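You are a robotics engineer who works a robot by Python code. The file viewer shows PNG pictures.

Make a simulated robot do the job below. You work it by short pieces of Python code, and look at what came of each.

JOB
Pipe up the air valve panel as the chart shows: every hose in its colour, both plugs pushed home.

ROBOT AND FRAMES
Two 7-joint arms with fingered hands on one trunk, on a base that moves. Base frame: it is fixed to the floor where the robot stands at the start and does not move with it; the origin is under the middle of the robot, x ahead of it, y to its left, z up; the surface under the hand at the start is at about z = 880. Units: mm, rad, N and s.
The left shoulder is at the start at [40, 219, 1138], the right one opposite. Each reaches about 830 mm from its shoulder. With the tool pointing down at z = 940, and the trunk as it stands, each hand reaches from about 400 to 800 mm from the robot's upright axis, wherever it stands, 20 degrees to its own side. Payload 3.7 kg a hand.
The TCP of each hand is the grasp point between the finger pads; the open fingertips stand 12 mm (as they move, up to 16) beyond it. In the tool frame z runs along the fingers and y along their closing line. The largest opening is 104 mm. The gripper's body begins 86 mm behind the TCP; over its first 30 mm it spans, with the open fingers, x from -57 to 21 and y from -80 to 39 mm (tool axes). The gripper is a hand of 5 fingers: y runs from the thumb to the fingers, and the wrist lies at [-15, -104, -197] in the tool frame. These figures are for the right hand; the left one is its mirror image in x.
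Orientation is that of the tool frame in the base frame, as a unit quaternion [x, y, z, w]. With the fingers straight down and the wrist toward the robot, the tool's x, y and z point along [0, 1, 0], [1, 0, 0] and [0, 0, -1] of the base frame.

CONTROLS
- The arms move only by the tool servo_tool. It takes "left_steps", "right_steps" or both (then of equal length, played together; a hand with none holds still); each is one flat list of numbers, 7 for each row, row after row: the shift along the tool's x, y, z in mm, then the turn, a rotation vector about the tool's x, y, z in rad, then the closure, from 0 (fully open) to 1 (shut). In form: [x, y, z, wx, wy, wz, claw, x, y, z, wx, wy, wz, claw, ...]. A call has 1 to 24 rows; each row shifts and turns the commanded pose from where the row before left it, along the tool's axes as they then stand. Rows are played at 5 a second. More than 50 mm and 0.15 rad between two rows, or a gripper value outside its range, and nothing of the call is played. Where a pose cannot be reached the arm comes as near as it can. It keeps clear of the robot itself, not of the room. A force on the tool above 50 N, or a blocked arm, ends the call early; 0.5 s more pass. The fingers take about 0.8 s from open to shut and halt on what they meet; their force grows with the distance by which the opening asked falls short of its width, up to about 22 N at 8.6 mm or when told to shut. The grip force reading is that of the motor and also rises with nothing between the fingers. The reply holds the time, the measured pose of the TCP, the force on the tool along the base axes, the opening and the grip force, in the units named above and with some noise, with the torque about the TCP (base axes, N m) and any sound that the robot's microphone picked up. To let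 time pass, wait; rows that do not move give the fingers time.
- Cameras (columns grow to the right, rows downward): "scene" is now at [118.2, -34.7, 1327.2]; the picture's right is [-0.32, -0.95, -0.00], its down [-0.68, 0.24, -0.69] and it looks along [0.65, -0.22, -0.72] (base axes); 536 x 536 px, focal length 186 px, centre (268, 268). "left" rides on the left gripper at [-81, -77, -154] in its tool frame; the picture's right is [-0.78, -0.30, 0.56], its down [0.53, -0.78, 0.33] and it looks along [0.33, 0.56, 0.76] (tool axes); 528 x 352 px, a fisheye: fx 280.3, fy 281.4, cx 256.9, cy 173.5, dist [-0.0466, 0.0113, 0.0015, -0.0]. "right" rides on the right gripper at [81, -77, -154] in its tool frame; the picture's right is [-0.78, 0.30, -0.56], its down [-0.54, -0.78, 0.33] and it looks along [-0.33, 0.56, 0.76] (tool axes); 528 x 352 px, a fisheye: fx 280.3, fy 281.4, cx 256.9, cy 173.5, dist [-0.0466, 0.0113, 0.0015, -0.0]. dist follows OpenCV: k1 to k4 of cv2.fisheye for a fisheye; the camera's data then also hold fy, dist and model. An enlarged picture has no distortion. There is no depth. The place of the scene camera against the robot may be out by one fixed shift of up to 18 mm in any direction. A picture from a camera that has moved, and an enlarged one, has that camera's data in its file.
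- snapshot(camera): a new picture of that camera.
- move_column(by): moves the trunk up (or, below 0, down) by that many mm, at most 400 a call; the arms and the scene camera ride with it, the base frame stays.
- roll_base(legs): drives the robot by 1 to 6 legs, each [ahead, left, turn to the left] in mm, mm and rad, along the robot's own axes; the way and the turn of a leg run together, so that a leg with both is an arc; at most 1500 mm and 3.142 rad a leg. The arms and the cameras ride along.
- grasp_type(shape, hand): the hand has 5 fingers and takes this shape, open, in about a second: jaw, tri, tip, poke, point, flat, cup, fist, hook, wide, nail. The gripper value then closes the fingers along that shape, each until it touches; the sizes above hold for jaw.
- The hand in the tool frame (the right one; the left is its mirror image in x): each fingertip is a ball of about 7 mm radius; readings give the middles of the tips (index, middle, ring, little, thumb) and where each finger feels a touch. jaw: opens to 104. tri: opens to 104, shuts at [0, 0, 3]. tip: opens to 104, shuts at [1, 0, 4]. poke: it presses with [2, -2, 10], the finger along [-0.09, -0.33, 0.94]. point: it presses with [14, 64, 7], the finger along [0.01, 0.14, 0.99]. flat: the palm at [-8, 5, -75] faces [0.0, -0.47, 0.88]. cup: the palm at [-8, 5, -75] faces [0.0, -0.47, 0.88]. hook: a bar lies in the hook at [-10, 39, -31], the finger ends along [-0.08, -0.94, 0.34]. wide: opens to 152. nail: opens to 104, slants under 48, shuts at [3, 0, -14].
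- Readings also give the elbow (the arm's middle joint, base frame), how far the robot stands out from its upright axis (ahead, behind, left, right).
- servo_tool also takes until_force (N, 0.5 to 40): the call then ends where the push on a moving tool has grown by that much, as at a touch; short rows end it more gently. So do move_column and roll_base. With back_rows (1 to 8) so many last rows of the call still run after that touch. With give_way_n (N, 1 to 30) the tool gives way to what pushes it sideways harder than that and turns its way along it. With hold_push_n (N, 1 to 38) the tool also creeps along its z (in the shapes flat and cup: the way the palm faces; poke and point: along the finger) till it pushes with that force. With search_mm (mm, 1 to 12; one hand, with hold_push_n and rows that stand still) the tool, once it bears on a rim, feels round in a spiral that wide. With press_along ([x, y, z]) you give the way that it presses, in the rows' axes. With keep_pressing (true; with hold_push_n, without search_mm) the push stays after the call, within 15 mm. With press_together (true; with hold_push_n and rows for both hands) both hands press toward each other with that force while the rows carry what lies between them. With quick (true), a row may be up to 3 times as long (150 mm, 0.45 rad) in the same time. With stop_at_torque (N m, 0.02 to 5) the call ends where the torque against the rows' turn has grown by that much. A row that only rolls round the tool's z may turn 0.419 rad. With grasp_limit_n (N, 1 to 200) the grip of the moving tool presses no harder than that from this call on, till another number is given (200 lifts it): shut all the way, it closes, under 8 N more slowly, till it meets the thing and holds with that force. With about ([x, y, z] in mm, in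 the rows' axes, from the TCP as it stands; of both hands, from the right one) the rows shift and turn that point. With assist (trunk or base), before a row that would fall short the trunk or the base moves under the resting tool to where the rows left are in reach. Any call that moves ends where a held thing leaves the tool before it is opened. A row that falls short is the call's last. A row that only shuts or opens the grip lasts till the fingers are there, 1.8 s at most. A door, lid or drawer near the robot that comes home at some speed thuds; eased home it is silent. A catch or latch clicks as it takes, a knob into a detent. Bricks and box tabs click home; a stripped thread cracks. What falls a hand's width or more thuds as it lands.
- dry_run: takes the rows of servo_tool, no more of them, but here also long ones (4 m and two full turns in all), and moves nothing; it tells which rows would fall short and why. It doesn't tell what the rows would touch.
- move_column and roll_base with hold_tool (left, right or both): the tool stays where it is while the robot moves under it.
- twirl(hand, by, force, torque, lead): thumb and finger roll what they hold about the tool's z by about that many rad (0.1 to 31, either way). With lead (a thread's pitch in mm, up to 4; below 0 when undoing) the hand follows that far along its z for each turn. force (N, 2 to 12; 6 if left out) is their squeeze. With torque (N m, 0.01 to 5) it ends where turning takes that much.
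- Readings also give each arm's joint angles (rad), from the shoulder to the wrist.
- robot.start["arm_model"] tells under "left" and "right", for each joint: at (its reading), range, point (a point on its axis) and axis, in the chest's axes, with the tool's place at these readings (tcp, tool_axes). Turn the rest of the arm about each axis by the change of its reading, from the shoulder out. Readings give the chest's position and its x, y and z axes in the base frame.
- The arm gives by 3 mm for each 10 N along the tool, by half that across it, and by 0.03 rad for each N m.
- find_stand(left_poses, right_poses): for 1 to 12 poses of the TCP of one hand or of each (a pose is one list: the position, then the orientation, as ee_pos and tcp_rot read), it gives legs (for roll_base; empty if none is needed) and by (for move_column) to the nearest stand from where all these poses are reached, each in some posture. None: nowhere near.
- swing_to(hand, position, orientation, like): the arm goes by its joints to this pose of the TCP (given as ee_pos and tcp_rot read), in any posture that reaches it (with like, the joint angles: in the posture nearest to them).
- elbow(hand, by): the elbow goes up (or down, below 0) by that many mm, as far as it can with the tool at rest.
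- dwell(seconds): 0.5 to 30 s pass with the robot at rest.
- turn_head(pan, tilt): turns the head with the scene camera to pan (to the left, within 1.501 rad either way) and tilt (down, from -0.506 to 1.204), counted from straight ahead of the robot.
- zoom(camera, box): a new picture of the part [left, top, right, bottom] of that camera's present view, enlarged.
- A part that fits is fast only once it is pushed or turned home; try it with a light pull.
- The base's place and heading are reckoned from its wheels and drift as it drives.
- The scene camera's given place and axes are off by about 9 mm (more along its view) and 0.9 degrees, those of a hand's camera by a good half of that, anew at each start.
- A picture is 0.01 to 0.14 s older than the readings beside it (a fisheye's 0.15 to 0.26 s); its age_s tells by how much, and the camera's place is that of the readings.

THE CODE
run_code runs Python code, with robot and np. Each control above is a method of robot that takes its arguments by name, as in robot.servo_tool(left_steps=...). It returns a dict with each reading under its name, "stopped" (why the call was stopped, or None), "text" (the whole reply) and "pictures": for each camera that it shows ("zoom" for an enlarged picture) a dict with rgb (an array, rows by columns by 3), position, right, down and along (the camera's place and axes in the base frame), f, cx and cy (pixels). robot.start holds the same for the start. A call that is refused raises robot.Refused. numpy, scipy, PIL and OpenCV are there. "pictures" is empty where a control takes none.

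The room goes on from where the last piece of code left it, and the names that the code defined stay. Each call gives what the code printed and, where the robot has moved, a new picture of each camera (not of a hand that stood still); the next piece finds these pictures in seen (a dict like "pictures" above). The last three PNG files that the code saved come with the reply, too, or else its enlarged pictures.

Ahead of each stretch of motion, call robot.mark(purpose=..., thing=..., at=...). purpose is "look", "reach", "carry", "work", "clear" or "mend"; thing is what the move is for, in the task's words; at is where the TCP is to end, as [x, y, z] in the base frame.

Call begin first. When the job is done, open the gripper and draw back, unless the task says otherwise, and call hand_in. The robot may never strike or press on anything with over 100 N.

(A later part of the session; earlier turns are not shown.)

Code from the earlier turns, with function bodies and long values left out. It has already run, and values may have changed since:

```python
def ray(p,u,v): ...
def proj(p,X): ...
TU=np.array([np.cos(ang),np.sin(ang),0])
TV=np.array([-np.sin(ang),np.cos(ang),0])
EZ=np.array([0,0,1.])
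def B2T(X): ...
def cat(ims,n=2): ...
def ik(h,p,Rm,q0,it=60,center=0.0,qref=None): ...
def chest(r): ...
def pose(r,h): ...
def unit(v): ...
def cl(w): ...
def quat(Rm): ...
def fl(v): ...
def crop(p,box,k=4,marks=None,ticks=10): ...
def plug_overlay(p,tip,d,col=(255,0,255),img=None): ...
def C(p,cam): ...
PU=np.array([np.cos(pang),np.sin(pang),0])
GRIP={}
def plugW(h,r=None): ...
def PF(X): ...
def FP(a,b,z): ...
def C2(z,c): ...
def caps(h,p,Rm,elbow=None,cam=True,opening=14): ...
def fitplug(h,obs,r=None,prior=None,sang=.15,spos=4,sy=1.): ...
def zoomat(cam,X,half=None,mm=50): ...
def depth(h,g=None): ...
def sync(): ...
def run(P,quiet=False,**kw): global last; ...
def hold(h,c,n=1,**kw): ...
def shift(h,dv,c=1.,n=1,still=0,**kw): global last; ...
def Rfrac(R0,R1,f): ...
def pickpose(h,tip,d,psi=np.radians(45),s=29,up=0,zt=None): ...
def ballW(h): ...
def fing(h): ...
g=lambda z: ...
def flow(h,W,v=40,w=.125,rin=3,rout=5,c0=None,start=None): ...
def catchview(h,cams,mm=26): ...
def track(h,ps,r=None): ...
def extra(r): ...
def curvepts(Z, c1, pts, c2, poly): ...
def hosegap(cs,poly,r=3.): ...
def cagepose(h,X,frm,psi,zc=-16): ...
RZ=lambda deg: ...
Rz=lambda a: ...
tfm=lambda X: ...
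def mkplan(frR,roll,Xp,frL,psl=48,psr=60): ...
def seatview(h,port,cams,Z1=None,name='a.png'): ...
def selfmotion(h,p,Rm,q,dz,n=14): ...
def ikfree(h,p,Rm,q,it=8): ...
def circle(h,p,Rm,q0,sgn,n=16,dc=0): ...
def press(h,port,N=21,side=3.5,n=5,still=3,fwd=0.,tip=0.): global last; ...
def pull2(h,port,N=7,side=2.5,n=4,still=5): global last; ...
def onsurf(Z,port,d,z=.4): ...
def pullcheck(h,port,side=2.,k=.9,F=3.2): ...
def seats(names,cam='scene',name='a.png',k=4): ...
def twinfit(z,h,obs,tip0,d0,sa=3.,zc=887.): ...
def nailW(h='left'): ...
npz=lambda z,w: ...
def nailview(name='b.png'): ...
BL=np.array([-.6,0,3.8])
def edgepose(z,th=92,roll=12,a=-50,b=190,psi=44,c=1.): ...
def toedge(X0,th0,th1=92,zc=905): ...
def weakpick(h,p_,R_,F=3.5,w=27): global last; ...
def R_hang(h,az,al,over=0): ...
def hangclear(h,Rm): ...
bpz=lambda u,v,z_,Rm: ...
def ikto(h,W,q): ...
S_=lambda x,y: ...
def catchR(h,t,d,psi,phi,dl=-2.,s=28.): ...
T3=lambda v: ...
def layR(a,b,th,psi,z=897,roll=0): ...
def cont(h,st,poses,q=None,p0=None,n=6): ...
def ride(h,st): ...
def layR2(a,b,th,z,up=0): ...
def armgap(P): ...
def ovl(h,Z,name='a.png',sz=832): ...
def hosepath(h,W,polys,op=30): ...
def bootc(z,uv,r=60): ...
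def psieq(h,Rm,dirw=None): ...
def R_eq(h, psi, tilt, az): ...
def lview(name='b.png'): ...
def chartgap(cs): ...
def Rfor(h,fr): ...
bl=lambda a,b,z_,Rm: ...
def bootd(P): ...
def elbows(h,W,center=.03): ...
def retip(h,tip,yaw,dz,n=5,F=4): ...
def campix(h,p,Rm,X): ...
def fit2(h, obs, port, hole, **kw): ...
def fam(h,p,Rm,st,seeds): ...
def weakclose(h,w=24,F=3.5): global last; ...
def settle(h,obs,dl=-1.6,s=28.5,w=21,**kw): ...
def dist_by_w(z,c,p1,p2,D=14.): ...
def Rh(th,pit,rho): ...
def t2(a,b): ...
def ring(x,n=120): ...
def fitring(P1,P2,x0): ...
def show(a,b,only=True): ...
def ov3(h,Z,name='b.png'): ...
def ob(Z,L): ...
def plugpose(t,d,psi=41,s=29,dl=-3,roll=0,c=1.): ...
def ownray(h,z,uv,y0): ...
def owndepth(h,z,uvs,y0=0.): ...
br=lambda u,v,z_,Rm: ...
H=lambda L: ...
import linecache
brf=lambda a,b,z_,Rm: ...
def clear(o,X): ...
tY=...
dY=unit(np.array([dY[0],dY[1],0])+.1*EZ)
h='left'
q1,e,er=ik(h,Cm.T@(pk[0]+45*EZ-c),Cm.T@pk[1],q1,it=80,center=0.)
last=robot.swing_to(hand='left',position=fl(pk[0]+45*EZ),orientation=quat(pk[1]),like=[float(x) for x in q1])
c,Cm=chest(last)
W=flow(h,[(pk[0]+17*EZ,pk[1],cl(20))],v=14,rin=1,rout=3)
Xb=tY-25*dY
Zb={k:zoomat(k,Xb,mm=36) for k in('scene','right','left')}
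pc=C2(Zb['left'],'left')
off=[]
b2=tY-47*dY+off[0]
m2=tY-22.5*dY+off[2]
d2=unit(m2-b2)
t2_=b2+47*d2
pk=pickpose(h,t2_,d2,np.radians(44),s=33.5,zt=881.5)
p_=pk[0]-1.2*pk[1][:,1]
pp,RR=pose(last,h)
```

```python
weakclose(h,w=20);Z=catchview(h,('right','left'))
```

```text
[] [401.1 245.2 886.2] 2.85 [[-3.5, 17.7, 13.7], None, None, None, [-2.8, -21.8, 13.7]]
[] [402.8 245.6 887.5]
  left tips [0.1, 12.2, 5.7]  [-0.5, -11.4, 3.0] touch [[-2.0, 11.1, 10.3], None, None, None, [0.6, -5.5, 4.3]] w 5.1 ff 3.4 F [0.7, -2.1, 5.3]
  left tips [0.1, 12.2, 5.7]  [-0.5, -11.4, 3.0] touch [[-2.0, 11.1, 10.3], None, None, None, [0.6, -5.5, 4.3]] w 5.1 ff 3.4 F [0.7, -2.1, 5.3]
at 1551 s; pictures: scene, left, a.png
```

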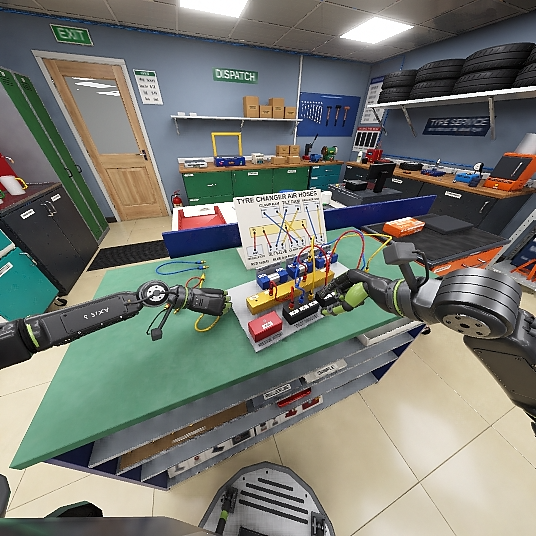

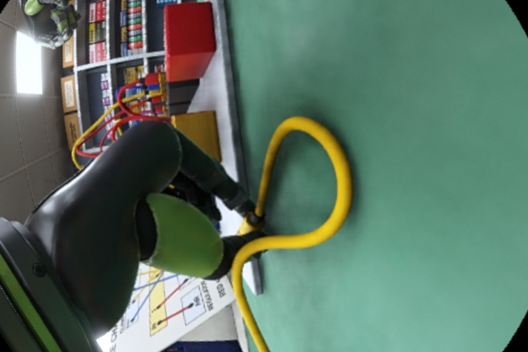

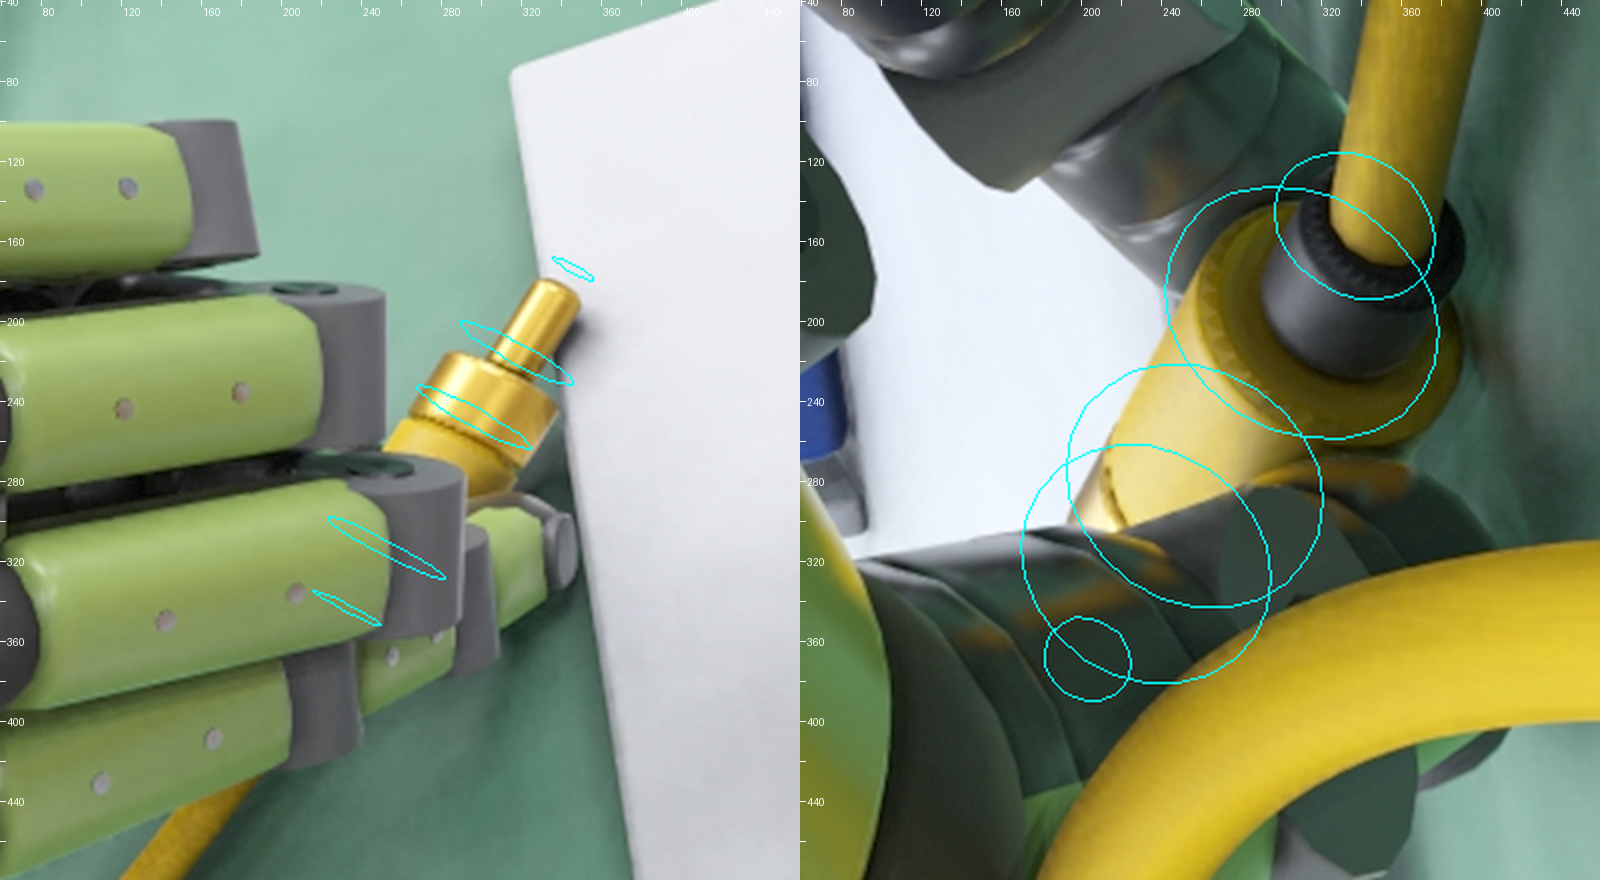

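```python
fitplug(h,[(Z['left'],'left',47,(351,162)),(Z['left'],'left',40,(322,204)),(Z['right'],'right',0,(339+7,184-6))],sy=2,spos=3,sang=.1);depth(h)
pp,RR=pose(last,h);E=edgepose(898,15,0,-72.5,88,38)
W=flow(h,[(pp+7*EZ,RR,1.),bl(-75,122,903,Rfrac(RR,E[1],.5)),bl(-74,93,902,Rfrac(RR,E[1],.95)),E],v=12,w=.09,rin=2,rout=3);track(h,W);elbows(h,W,.03)
print(min(min(x[2],y[2])-r for x,y,r in caps(h,*E[:2])[6:]),PF(E[0]+E[1]@GRIP[h][0]))
robot.mark(purpose='carry',thing='yellow plug to the plate edge, for a firm grip',at=fl(E[0]))
run({h:W});print(B2T(np.array(last['left_elbow'])),PF(plugW(h)[0]),PF(ballW(h)))
Z=catchview(h,('right','left'))
```

```text
left tip [26.4  1.1 22.3] centre [1.8 0.1 5.3] y0 1.6 psi 55.3 side 1.9 res/sigma [-0.2  0.   0.2 -0.5  0.  -0.1]
   left depth offset -0.2 (+ is outward), grip 32.8 from tip, y -0.0
  track left end [ 0.77  1.08 -0.96  1.63 -0.88  1.08  0.61] min margin 0.70 maxerr 0.0 elbow over table z 1071
[[ -16  -17   -4    7]
 [  68   67   71   75]
 [1097 1094 1080 1072]]
911.6671786450693 [-41.3  90.5 907.9]
   left err [-1.6 -0.5 -2.7] rot 0.010
[   5.5   73.9 1071.7] [-42.9  90.  904.9] [-74.2  87.5 895.3]
  left tips [-0.5, 11.8, 4.5]  [-0.6, -12.0, 3.3] touch [[-1.5, 8.1, 5.1], None, None, None, [-0.2, -6.5, 4.2]] w 3.5 ff 3.1 F [0.1, -0.9, 0.3]
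at 1554 s; pictures: scene, left, a.png
```

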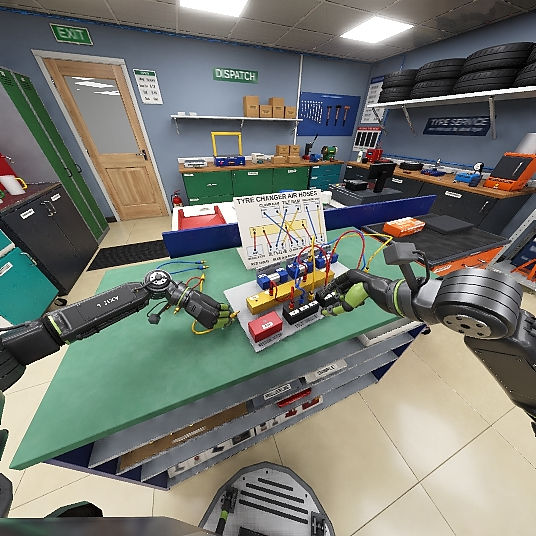

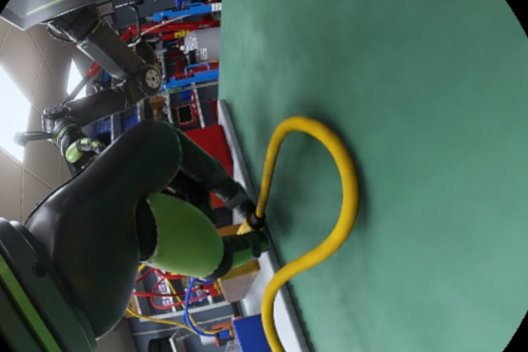

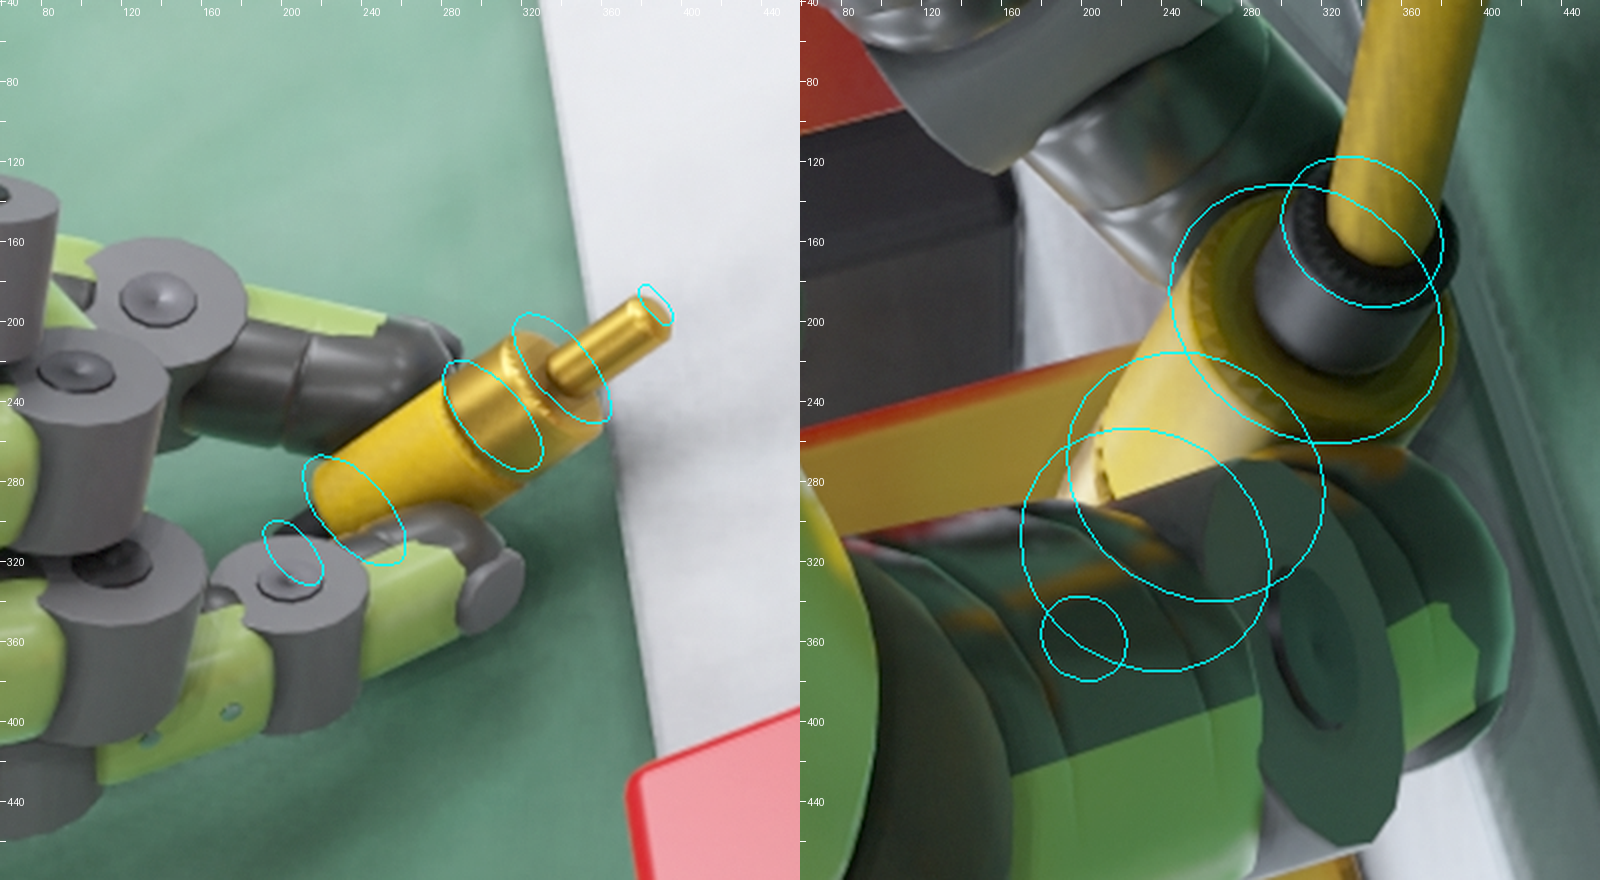

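```python
owndepth(h,Z['left'],[(349,162),(320,203)],y0=0.)
shift(h,5.5*PU+.5*EZ,n=1,still=0);shift(h,-7*EZ,n=3,until_force=1.6);print(PF(ballW(h)));fing(h)
shift(h,.0*EZ,c=cl(20),n=1,still=2);print(PF(ballW(h)))
Z=catchview(h,('right','left'))
```

```text
[1.7, 1.4] [array([-11.2,   0. ,  -1.5]), array([-4.6,  0. ,  2.7])]
  >> ["stopped in row 3 (left hand): the force on the tool changed by as much as was asked; the commanded pose now lies on the row's line, as far along as the tool got"]
[-69.5  86.4 892.4]
  left tips [-0.5, 11.8, 4.5]  [1.3, -10.7, 3.4] touch [[0.3, 6.7, 5.2], None, None, None, [0.0, -7.7, 3.9]] w 3.2 ff 2.9 F [-0.2, -0.7, 0.9]
[-69.3  86.4 892.1]
  left tips [0.4, 18.5, 4.5]  [0.3, -18.4, 3.1] touch None w 21.7 ff 0.0 F [-0.3, -0.5, 0.5]
at 1557 s; pictures: scene, left, a.png
```

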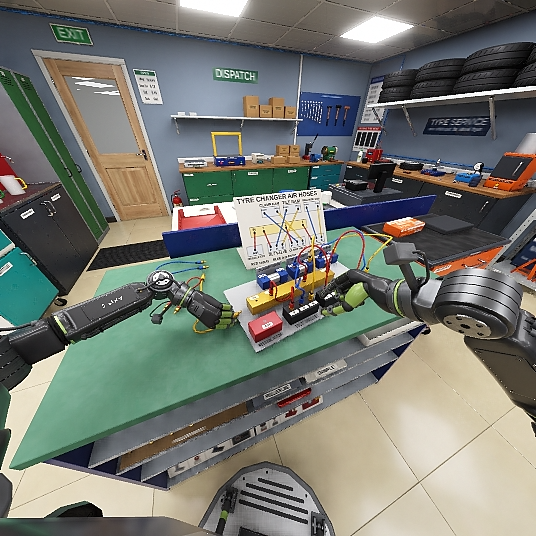

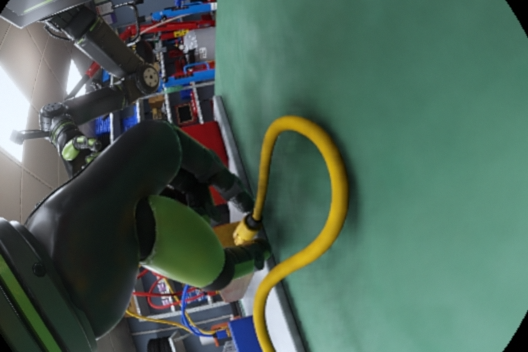

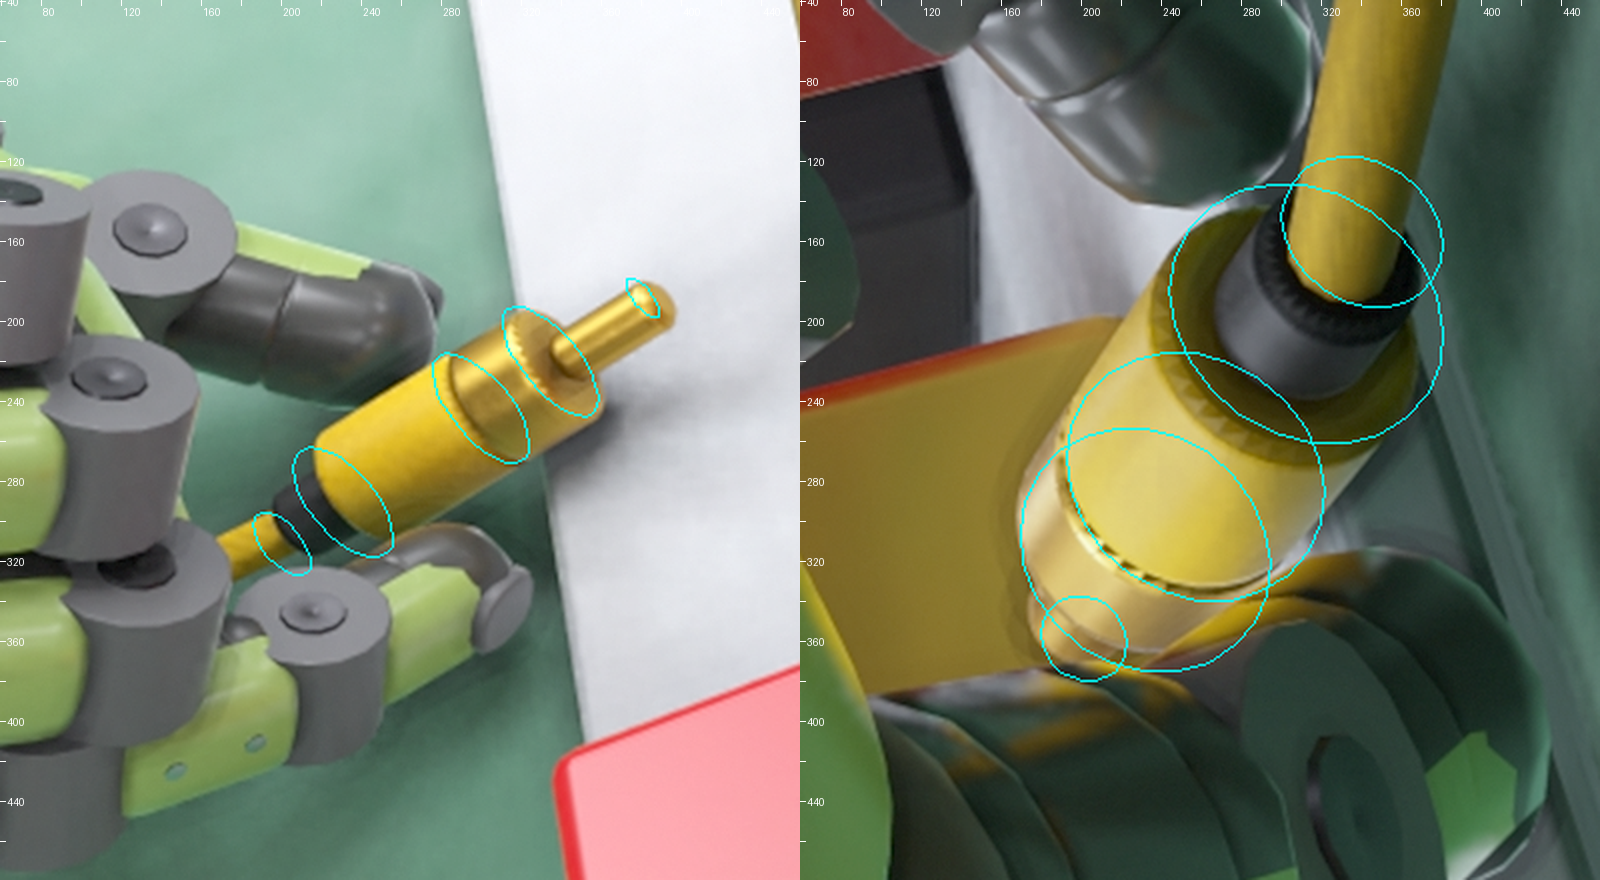

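```python
fitplug(h,[(Z['left'],'left',47,(328,174)),(Z['left'],'left',40,(303,213)),(Z['left'],'left',22.5,(246,276)),(Z['right'],'right',0,(388+3,193-3)),(Z['right'],'right',47,(211+3,302-3))],sy=5,spos=4,sang=.3);depth(h)
owndepth(h,Z['left'],[(328,174),(303,213),(246,276)],y0=-.5)
tw,dw_=plugW(h);print(PF(tw),np.degrees(np.arctan2(dw_@TV,dw_@TU)),np.degrees(np.arcsin(dw_[2])))
for psi,roll in((50,0),(46,10),(43,14),(40,20)):
    pk=plugpose(tw,dw_,psi,s=29.5,dl=-.9,roll=roll);cs=caps(h,*pk[:2],opening=20)
    print(psi,roll,PF(pk[0]+pk[1]@BL).round(1),[PF(pk[0]+pk[1]@np.array(x)).round(1) for x in((0,18,4.5),(0,-18,3.1))],[round(min(x[2],y[2])-r) for x,y,r in cs[6:]],cont(h,(c,Cm),[pk[:2]])[0])
```

```text
left tip [29.9  4.7 22.5] centre [4.8 0.8 6.5] y0 0.1 psi 57.5 side 7.5 res/sigma [ 0.4  0.6  0.2 -0.2 -0.4 -0.2  0.1 -0.1 -0.3  0.3]
   left depth offset -0.6 (+ is outward), grip 36.1 from tip, y -0.0
[-0.8, -0.6, -2.3] [array([-9.3, -0.5, -2.7]), array([-3.1, -0.5,  1.6]), array([ 8.4, -0.5,  6.9])]
[-35.4  85.6 904.2] 7.124541730831365 18.732611872381213
50 0 [-63.   85.7 893.9] [array([-62.5,  67.7, 894. ]), array([-62.9, 103.7, 894.8])] [917, 933, 948, 918, 934, 955, 957, 927, 945, 885, 898] [0.81]
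46 10 [-63.1  85.6 894. ] [array([-63.6,  67.9, 897.2]), array([-62. , 103.5, 891.9])] [915, 931, 945, 920, 936, 956, 951, 921, 923, 857, 870] [0.64]
43 14 [-63.1  85.5 894. ] [array([-64. ,  68.1, 898.4]), array([-61.6, 103.2, 890.7])] [913, 929, 942, 919, 935, 955, 940, 913, 910, 841, 854] [0.57]
40 20 [-63.1  85.5 894.1] [array([-64.6,  68.6, 900.2]), array([-61.1, 102.6, 889. ])] [910, 926, 939, 919, 935, 953, 925, 898, 893, 823, 836] [0.46]
at 1557 s; pictures: none, as the robot has not moved
```

```python
for psi,roll in((47,-8),(45,-12),(43,-16)):
    pk=plugpose(tw,dw_,psi,s=31,dl=-.7,roll=roll);cs=caps(h,*pk[:2],opening=20)
    print(psi,roll,PF(pk[0]+pk[1]@BL).round(1),[PF(pk[0]+pk[1]@np.array(x)).round(1) for x in((0,18,4.5),(0,-18,3.1))],[round(min(x[2],y[2])-r) for x,y,r in cs[6:]],cont(h,(c,Cm),[pk[:2]])[0])
pk=plugpose(tw,dw_,45,s=31,dl=-.7,roll=-12);pp,RR=pose(last,h)
Wq=[(pp+(pk[0]-pp)*f,Rfrac(RR,pk[1],f),cl(20)) for f in(.2,.45,.7,.9,1,1)];elbows(h,Wq,.0);print([round(min(min(x[2],y[2])-r for x,y,r in caps(h,a,b)[6:])) for a,b,_ in Wq])
```

```text
47 -8 [-64.5  85.9 893.5] [array([-63.2,  68. , 891.4]), array([-65.2, 103.6, 896.8])] [913, 929, 946, 912, 928, 949, 950, 920, 946, 885, 898] [0.89]
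45 -12 [-64.5  85.9 893.5] [array([-62.8,  68.3, 890.2]), array([-65.6, 103.4, 897.9])] [909, 926, 944, 908, 925, 945, 946, 915, 945, 884, 897] [0.85]
43 -16 [-64.5  86.  893.5] [array([-62.4,  68.6, 889.1]), array([-66. , 103.1, 899. ])] [905, 922, 941, 904, 921, 941, 941, 910, 943, 882, 895] [0.8]
[[   7   -1]
 [  75   66]
 [1066 1061]]
[903, 896, 890, 886, 884, 884]
at 1557 s; pictures: none, as the robot has not moved
```

```python
pk=plugpose(tw,dw_,47,s=31,dl=-.7,roll=-11);pp,RR=pose(last,h)
robot.mark(purpose='reach',thing='yellow plug, firm grip at the plate edge',at=fl(pk[0]))
run({h:[(pp+(pk[0]-pp)*f,Rfrac(RR,pk[1],f),cl(20)) for f in(.25,.55,.85,1,1)]},until_force=2.5);print(PF(ballW(h)),B2T(np.array(last['left_elbow'])))
pp,RR=pose(last,h);GRIP[h]=(RR.T@(tw-pp),RR.T@dw_);depth(h);Z=catchview(h,('right','left'))
```

```text
left err [-0.5  0.8  0.1] rot 0.011
[-65.   86.7 893.6] [   2.3   64.4 1062.1]
   left depth offset -0.6 (+ is outward), grip 31.4 from tip, y 0.3
  left tips [-0.1, 17.0, 4.0]  [0.3, -18.4, 3.1] touch [[1.9, 17.7, 11.7], None, None, None, None] w 21.7 ff 0.1 F [-0.8, -0.2, -1.2]
at 1558 s; pictures: scene, left, a.png
```

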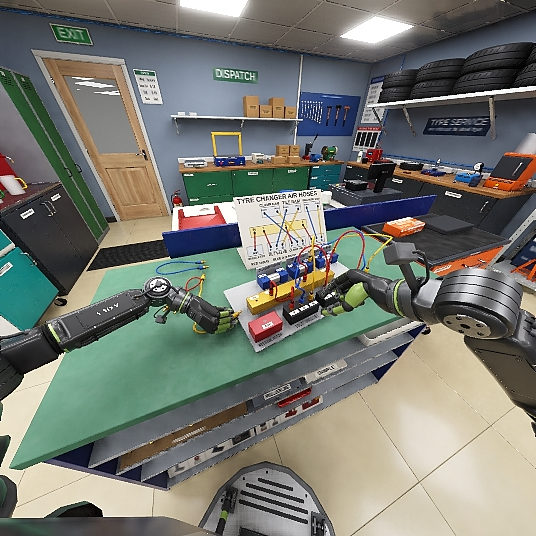

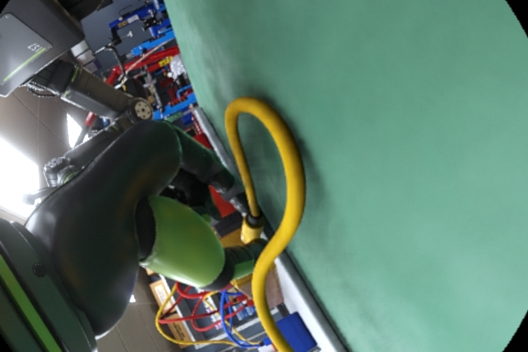

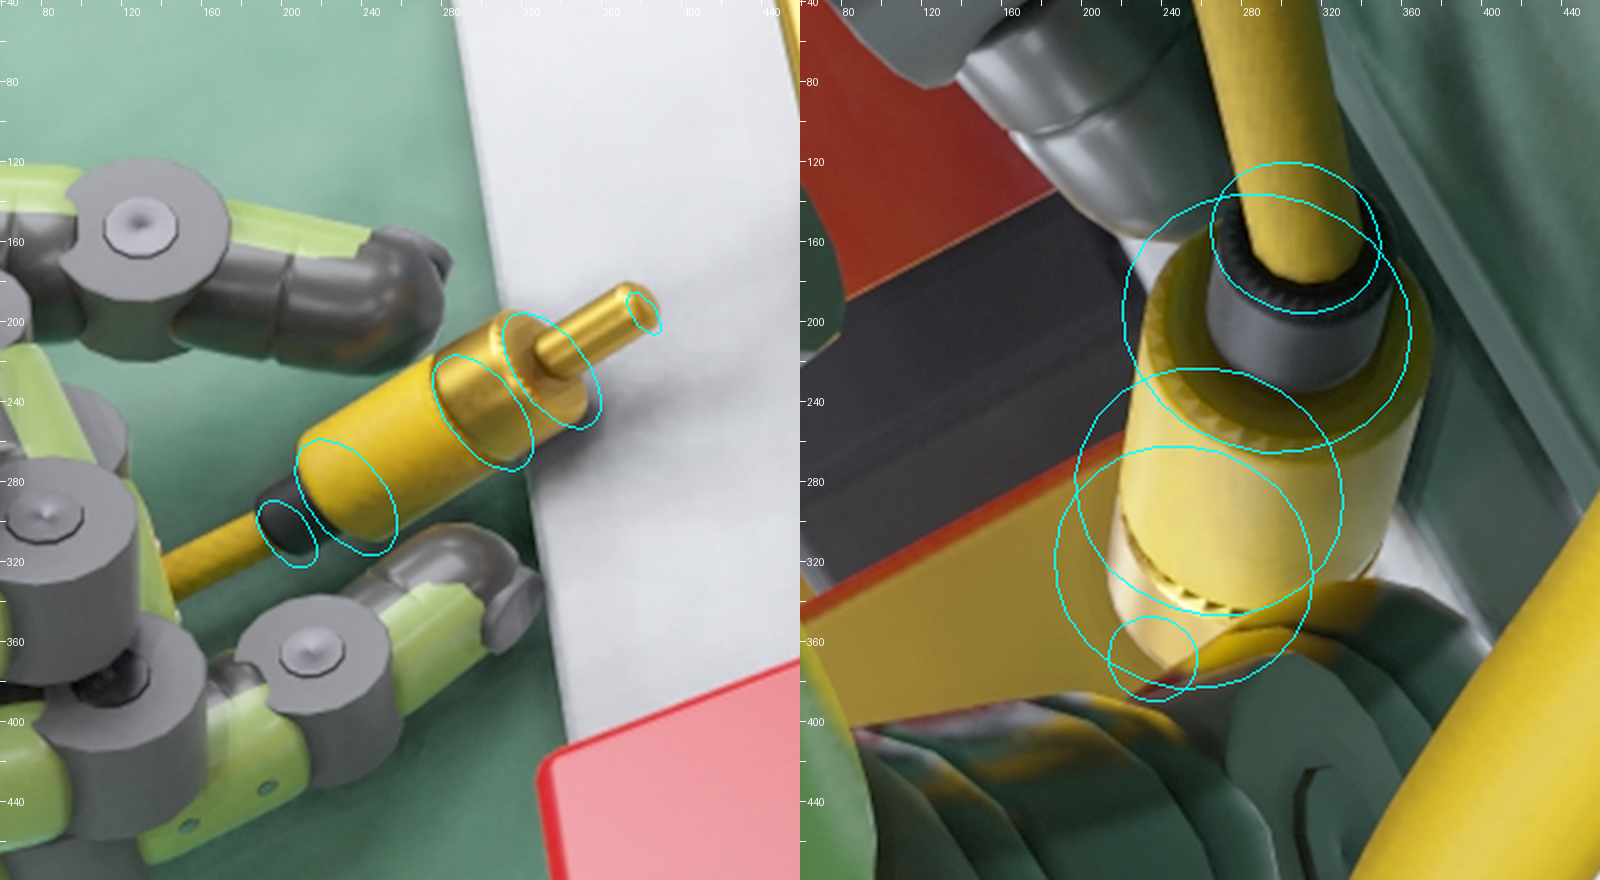

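```python
owndepth(h,Z['left'],[(312,163),(303,210),(287,289)],y0=-.3)
dl0,s0,y0,n_=depth(h);pp,RR=pose(last,h)
shift(h,RR@(1.5*n_-.7*GRIP[h][1])-.5*PU,c=cl(20),n=2,still=1);print(PF(ballW(h)));pp,RR=pose(last,h);GRIP[h]=(RR.T@(tw-pp),RR.T@dw_);depth(h);Z=catchview(h,('right','left'))
```

```text
[-0.5, 0.4, 1.8] [array([-11.8,  -0.3,  -7.4]), array([-5.5, -0.3, -0.3]), array([ 6.5, -0.3, 13. ])]
   left depth offset -0.6 (+ is outward), grip 31.4 from tip, y 0.3
[-64.7  87.6 891.9]
   left depth offset -2.4 (+ is outward), grip 31.8 from tip, y 0.9
  left tips [-0.1, 17.0, 4.0]  [0.3, -18.4, 3.1] touch [[3.5, 17.5, 11.5], None, None, None, None] w 21.4 ff 0.1 F [-2.1, 0.1, 0.0]
at 1559 s; pictures: scene, a.png
```

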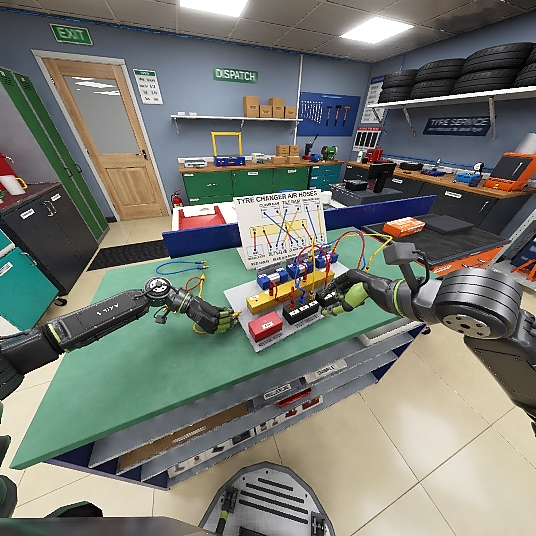

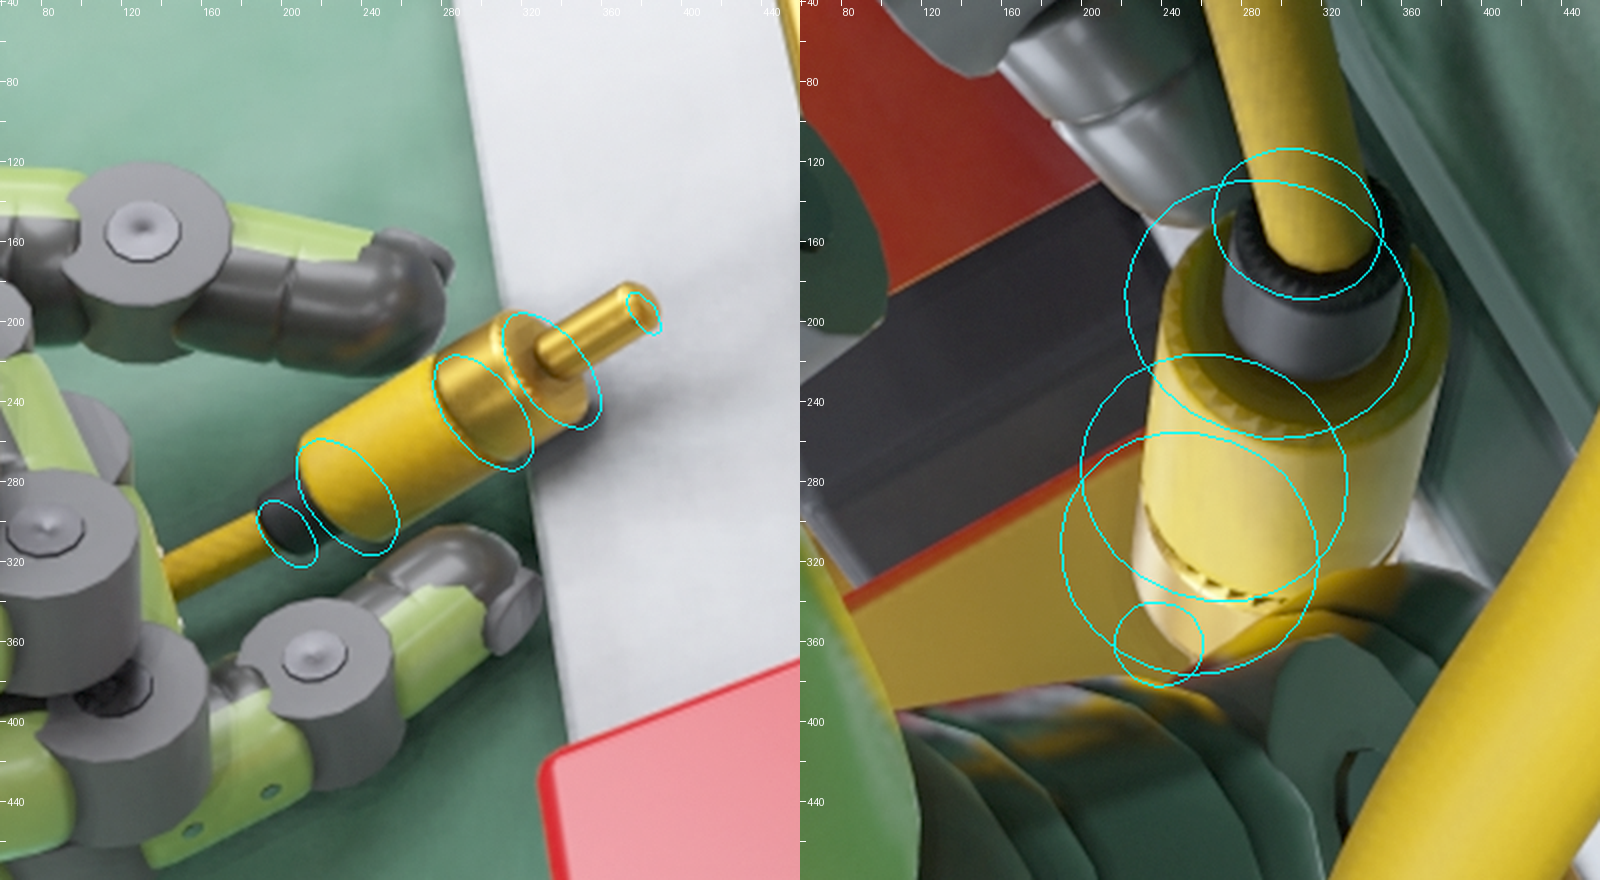

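```python
owndepth(h,Z['left'],[(320,158),(311,205),(299,284)],y0=-.3)
```

```text
[-1.9, -1.1, 0.8] [array([-11. ,  -0.3,  -8.5]), array([-4.6, -0.3, -1.5]), array([ 7.2, -0.3, 12.3])]
at 1559 s; pictures: none, as the robot has not moved
```

```python
hold(h,1.,n=2,grasp_limit_n=8);fing(h)
robot.mark(purpose='carry',thing='yellow hose for clamp valve B to clamp ram PULL',at=fl(pose(last,h)[0]+14*EZ))
shift(h,14*EZ-1*PU,n=2,still=0);print(PF(ballW(h)));Z=catchview(h,('right','left'))
```

```text
left tips [-2.1, 9.4, 4.4]  [-0.6, -14.4, 2.9] touch [[-0.4, 4.0, 3.5], None, None, None, [-0.4, -8.9, 1.8]] w 8.7 ff 7.6 F [-0.4, 0.5, -0.9]
[-64.8  88.7 905.7]
  left tips [-1.1, 8.8, 4.5]  [-0.1, -13.2, 3.0] touch [[0.3, 4.9, 1.7], None, None, None, [1.3, -7.8, 1.7]] w 10.0 ff 8.3 F [-0.4, -0.1, -0.2]
at 1562 s; pictures: scene, left, a.png
```

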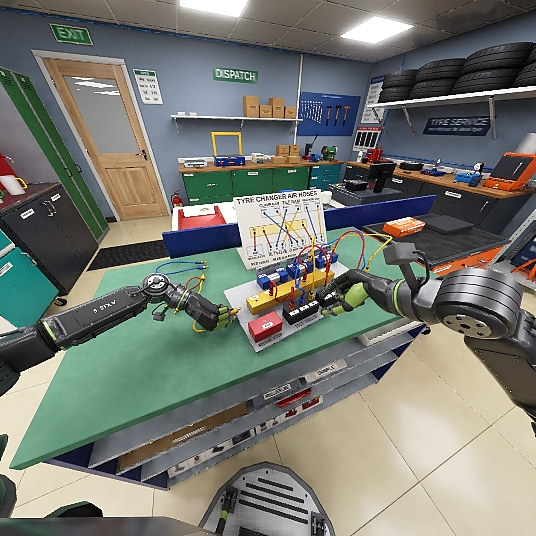

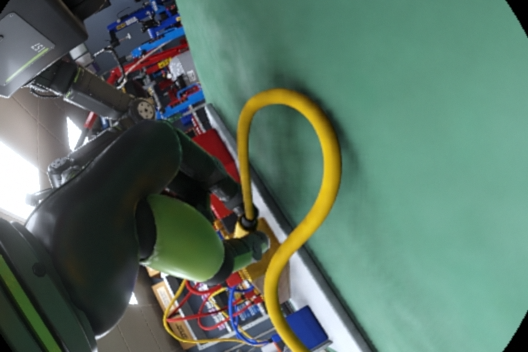

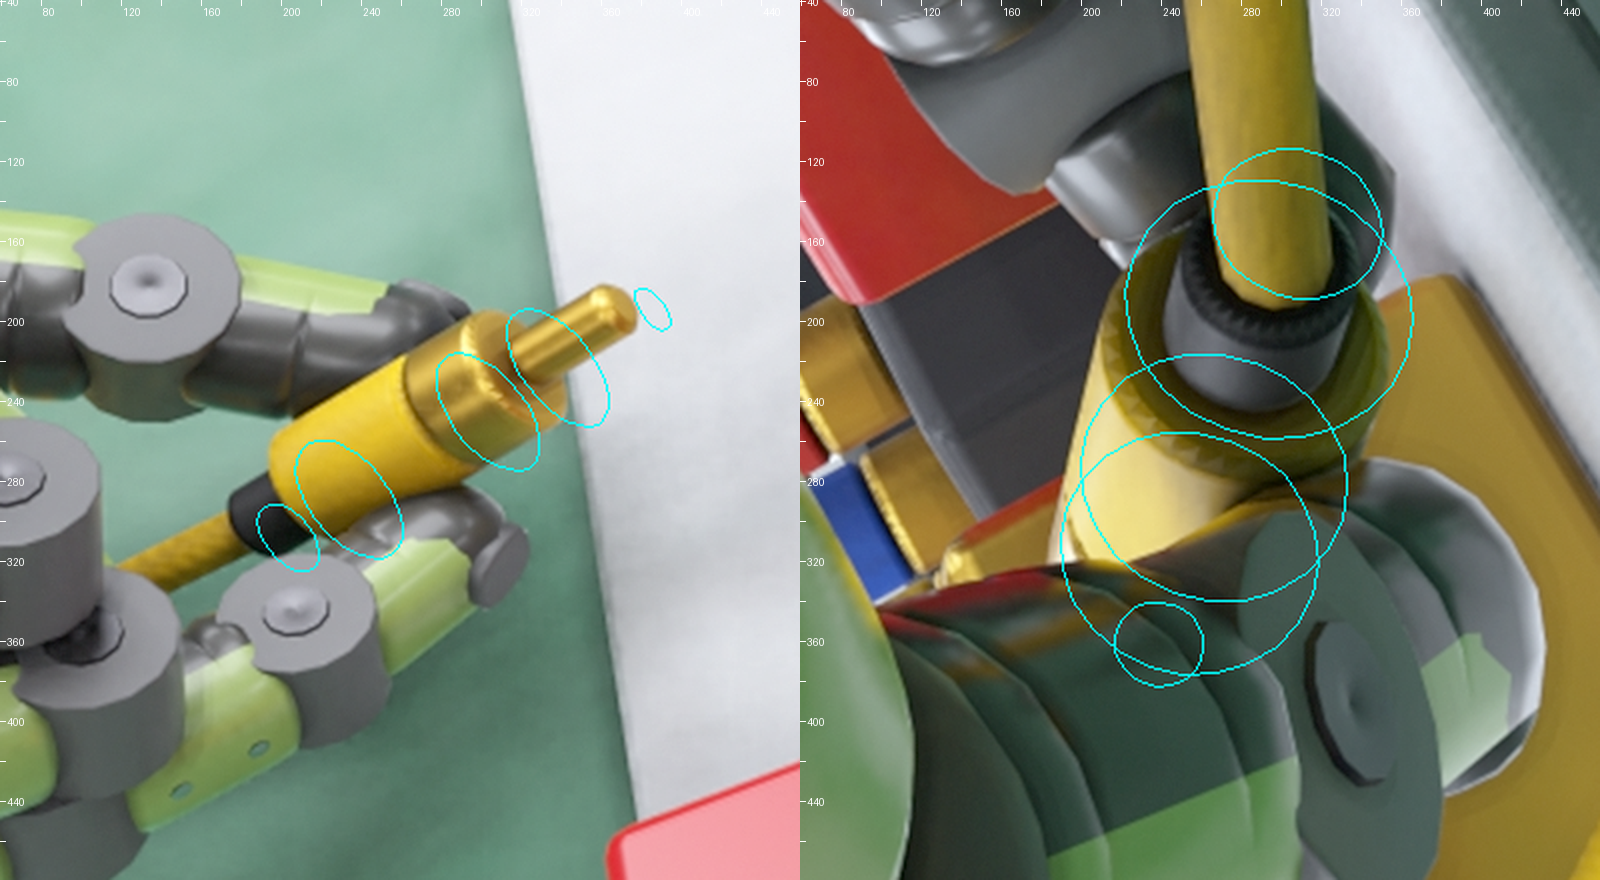

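```python
owndepth(h,Z['left'],[(294,175),(281,218),(259,290)],y0=-1.9)
fitplug(h,[(Z['left'],'left',47,(294,175)),(Z['left'],'left',40,(281,218)),(Z['left'],'left',22.5,(259,290)),(Z['right'],'right',0,(368+4,196+1)),(Z['right'],'right',47,(187+4,300+1))],sy=1,spos=4,sang=.2);depth(h)
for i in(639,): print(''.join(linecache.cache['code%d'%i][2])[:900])
```

```text
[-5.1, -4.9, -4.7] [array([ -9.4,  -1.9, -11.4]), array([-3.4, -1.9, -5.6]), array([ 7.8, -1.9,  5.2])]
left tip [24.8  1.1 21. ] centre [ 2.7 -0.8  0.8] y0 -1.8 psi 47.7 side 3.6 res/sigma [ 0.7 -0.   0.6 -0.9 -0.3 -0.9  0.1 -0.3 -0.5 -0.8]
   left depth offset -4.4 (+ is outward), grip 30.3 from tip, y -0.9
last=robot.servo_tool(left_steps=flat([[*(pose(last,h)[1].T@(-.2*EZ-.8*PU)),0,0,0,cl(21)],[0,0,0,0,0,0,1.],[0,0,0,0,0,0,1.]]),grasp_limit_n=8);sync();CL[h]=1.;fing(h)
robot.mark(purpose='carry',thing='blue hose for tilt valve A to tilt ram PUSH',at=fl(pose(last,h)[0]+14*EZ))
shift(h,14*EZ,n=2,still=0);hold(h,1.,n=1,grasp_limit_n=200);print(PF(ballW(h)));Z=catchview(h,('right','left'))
at 1562 s; pictures: none, as the robot has not moved
```

```python
pp,RR=pose(last,h);tgt=FP(-67.3,87,892.6)-RR@BL
robot.mark(purpose='mend',thing='yellow plug sits too deep in the tips: take it again at the plate edge',at=fl(tgt))
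run({h:[(pp+(tgt-pp)*f,RR,1.) for f in(.35,.7,.92,1)]},until_force=2.);print(PF(ballW(h)));fing(h)
shift(h,0*EZ,c=cl(18),n=1,still=1);shift(h,1.8*EZ,c=cl(18),n=1,still=1);print(PF(ballW(h)));pp,RR=pose(last,h)
Z=catchview(h,('right','left'))
```

```text
left err [ 1.1 -0.9 -0.1] rot 0.002
[-66.2  86.1 892.5]
  left tips [-1.1, 8.8, 4.5]  [-0.1, -13.2, 3.0] touch [[0.5, 5.1, 2.0], None, None, None, [1.4, -7.2, 2.0]] w 9.5 ff 7.8 F [-0.2, -0.2, 0.4]
[-68.3  87.6 893.7]
  left tips [-0.8, 16.0, 4.0]  [0.3, -16.7, 3.5] touch None w 15.7 ff 0.1 F [-0.1, 0.4, 0.3]
at 1565 s; pictures: scene, left, a.png
```

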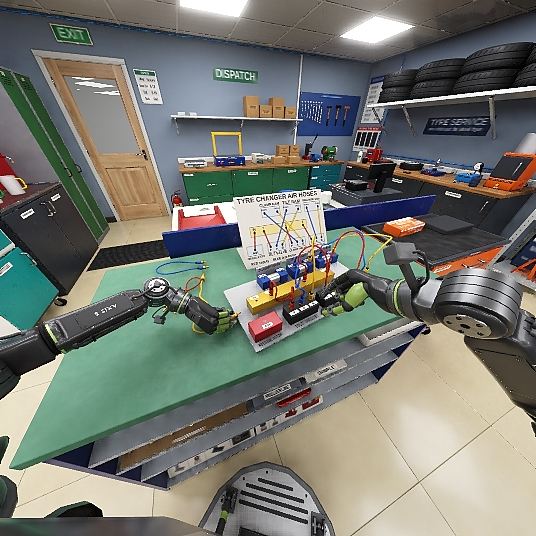

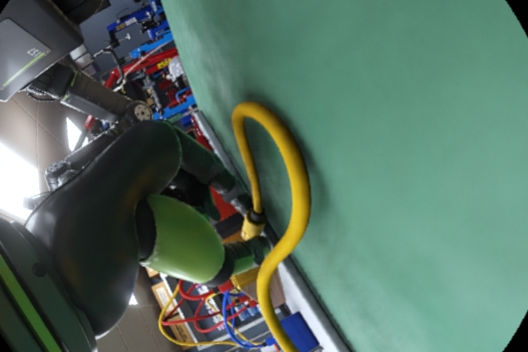

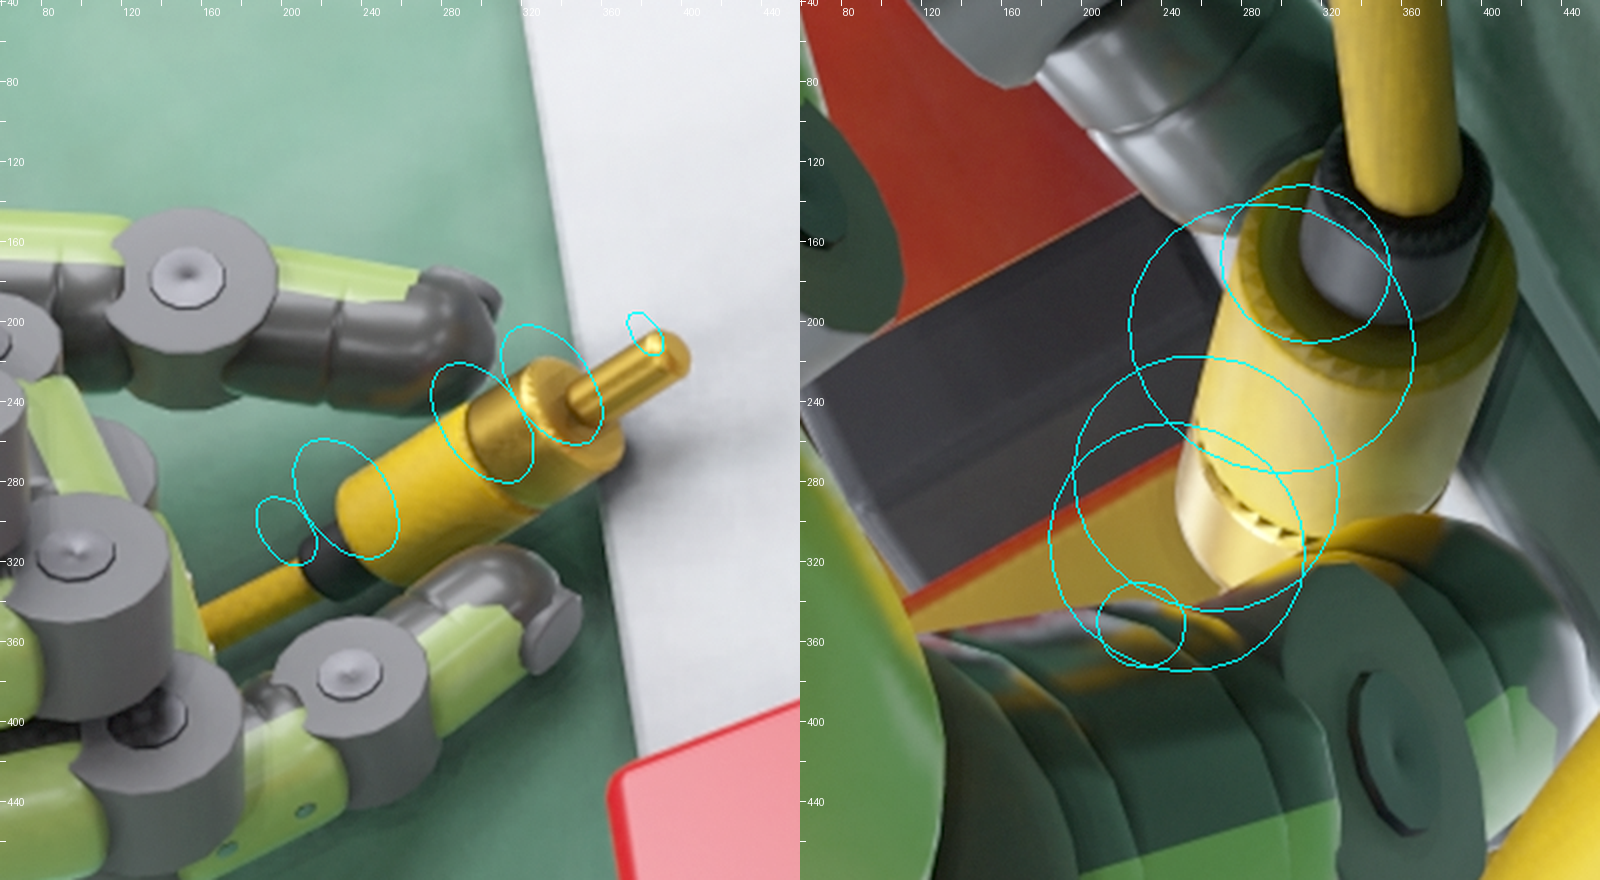

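```python
owndepth(h,Z['left'],[(363,132),(347,172),(317,252)],y0=0.)
owndepth(h,Z['left'],[(363,132),(347,172),(317,252)],y0=1.)
fitplug(h,[(Z['left'],'left',47,(363,132)),(Z['left'],'left',40,(347,172)),(Z['left'],'left',22.5,(317,252)),(Z['right'],'right',0,(395+3,216+1)),(Z['right'],'right',47,(222+3,323+1))],sy=5,spos=6,sang=.2);depth(h)
pp,RR=pose(last,h);ft=last['left_fingertips']
for i in(0,4): X=pp+RR@np.array(ft[i]);print(proj(C(Z['right'],'right'),X).round(),proj(C2(Z['left'],'left'),X).round())
```

```text
[0.7, 0.7, 0.9] [array([-15. ,   0. ,  -8.3]), array([-9.4,  0. , -3.2]), array([3.1, 0. , 8.3])]
[1.5, 1.4, 1.6] [array([-14.1,   1. ,  -6.5]), array([-8.3,  1. , -1.3]), array([ 4.2,  1. , 10.4])]
left tip [20.8  1.7 24.3] centre [-1.7  1.   4.4] y0 -0.3 psi 48.5 side 1.2 res/sigma [ 0.1  0.   0.1 -0.3 -0.4 -0.4  0.  -0.1 -0.1 -0.2]
   left depth offset 1.2 (+ is outward), grip 29.7 from tip, y 1.0
[300. 344.] [277.  94.]
[265. 212.] [362. 385.]
at 1565 s; pictures: none, as the robot has not moved
```

```python
hold(h,1.,n=1,grasp_limit_n=8);fing(h);Z=catchview(h,('right','left'))
```

```text
left tips [-0.5, 11.2, 4.4]  [-0.8, -11.4, 2.8] touch [[-1.5, 7.1, 5.2], None, None, None, [-0.8, -5.9, 3.2]] w 8.2 ff 7.9 F [-0.2, 0.5, -0.1]
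  left tips [-0.5, 11.2, 4.4]  [-0.8, -11.4, 2.8] touch [[-1.5, 7.1, 5.2], None, None, None, [-0.8, -5.9, 3.2]] w 8.2 ff 7.9 F [-0.2, 0.5, -0.1]
at 1566 s; pictures: scene, left, a.png
```

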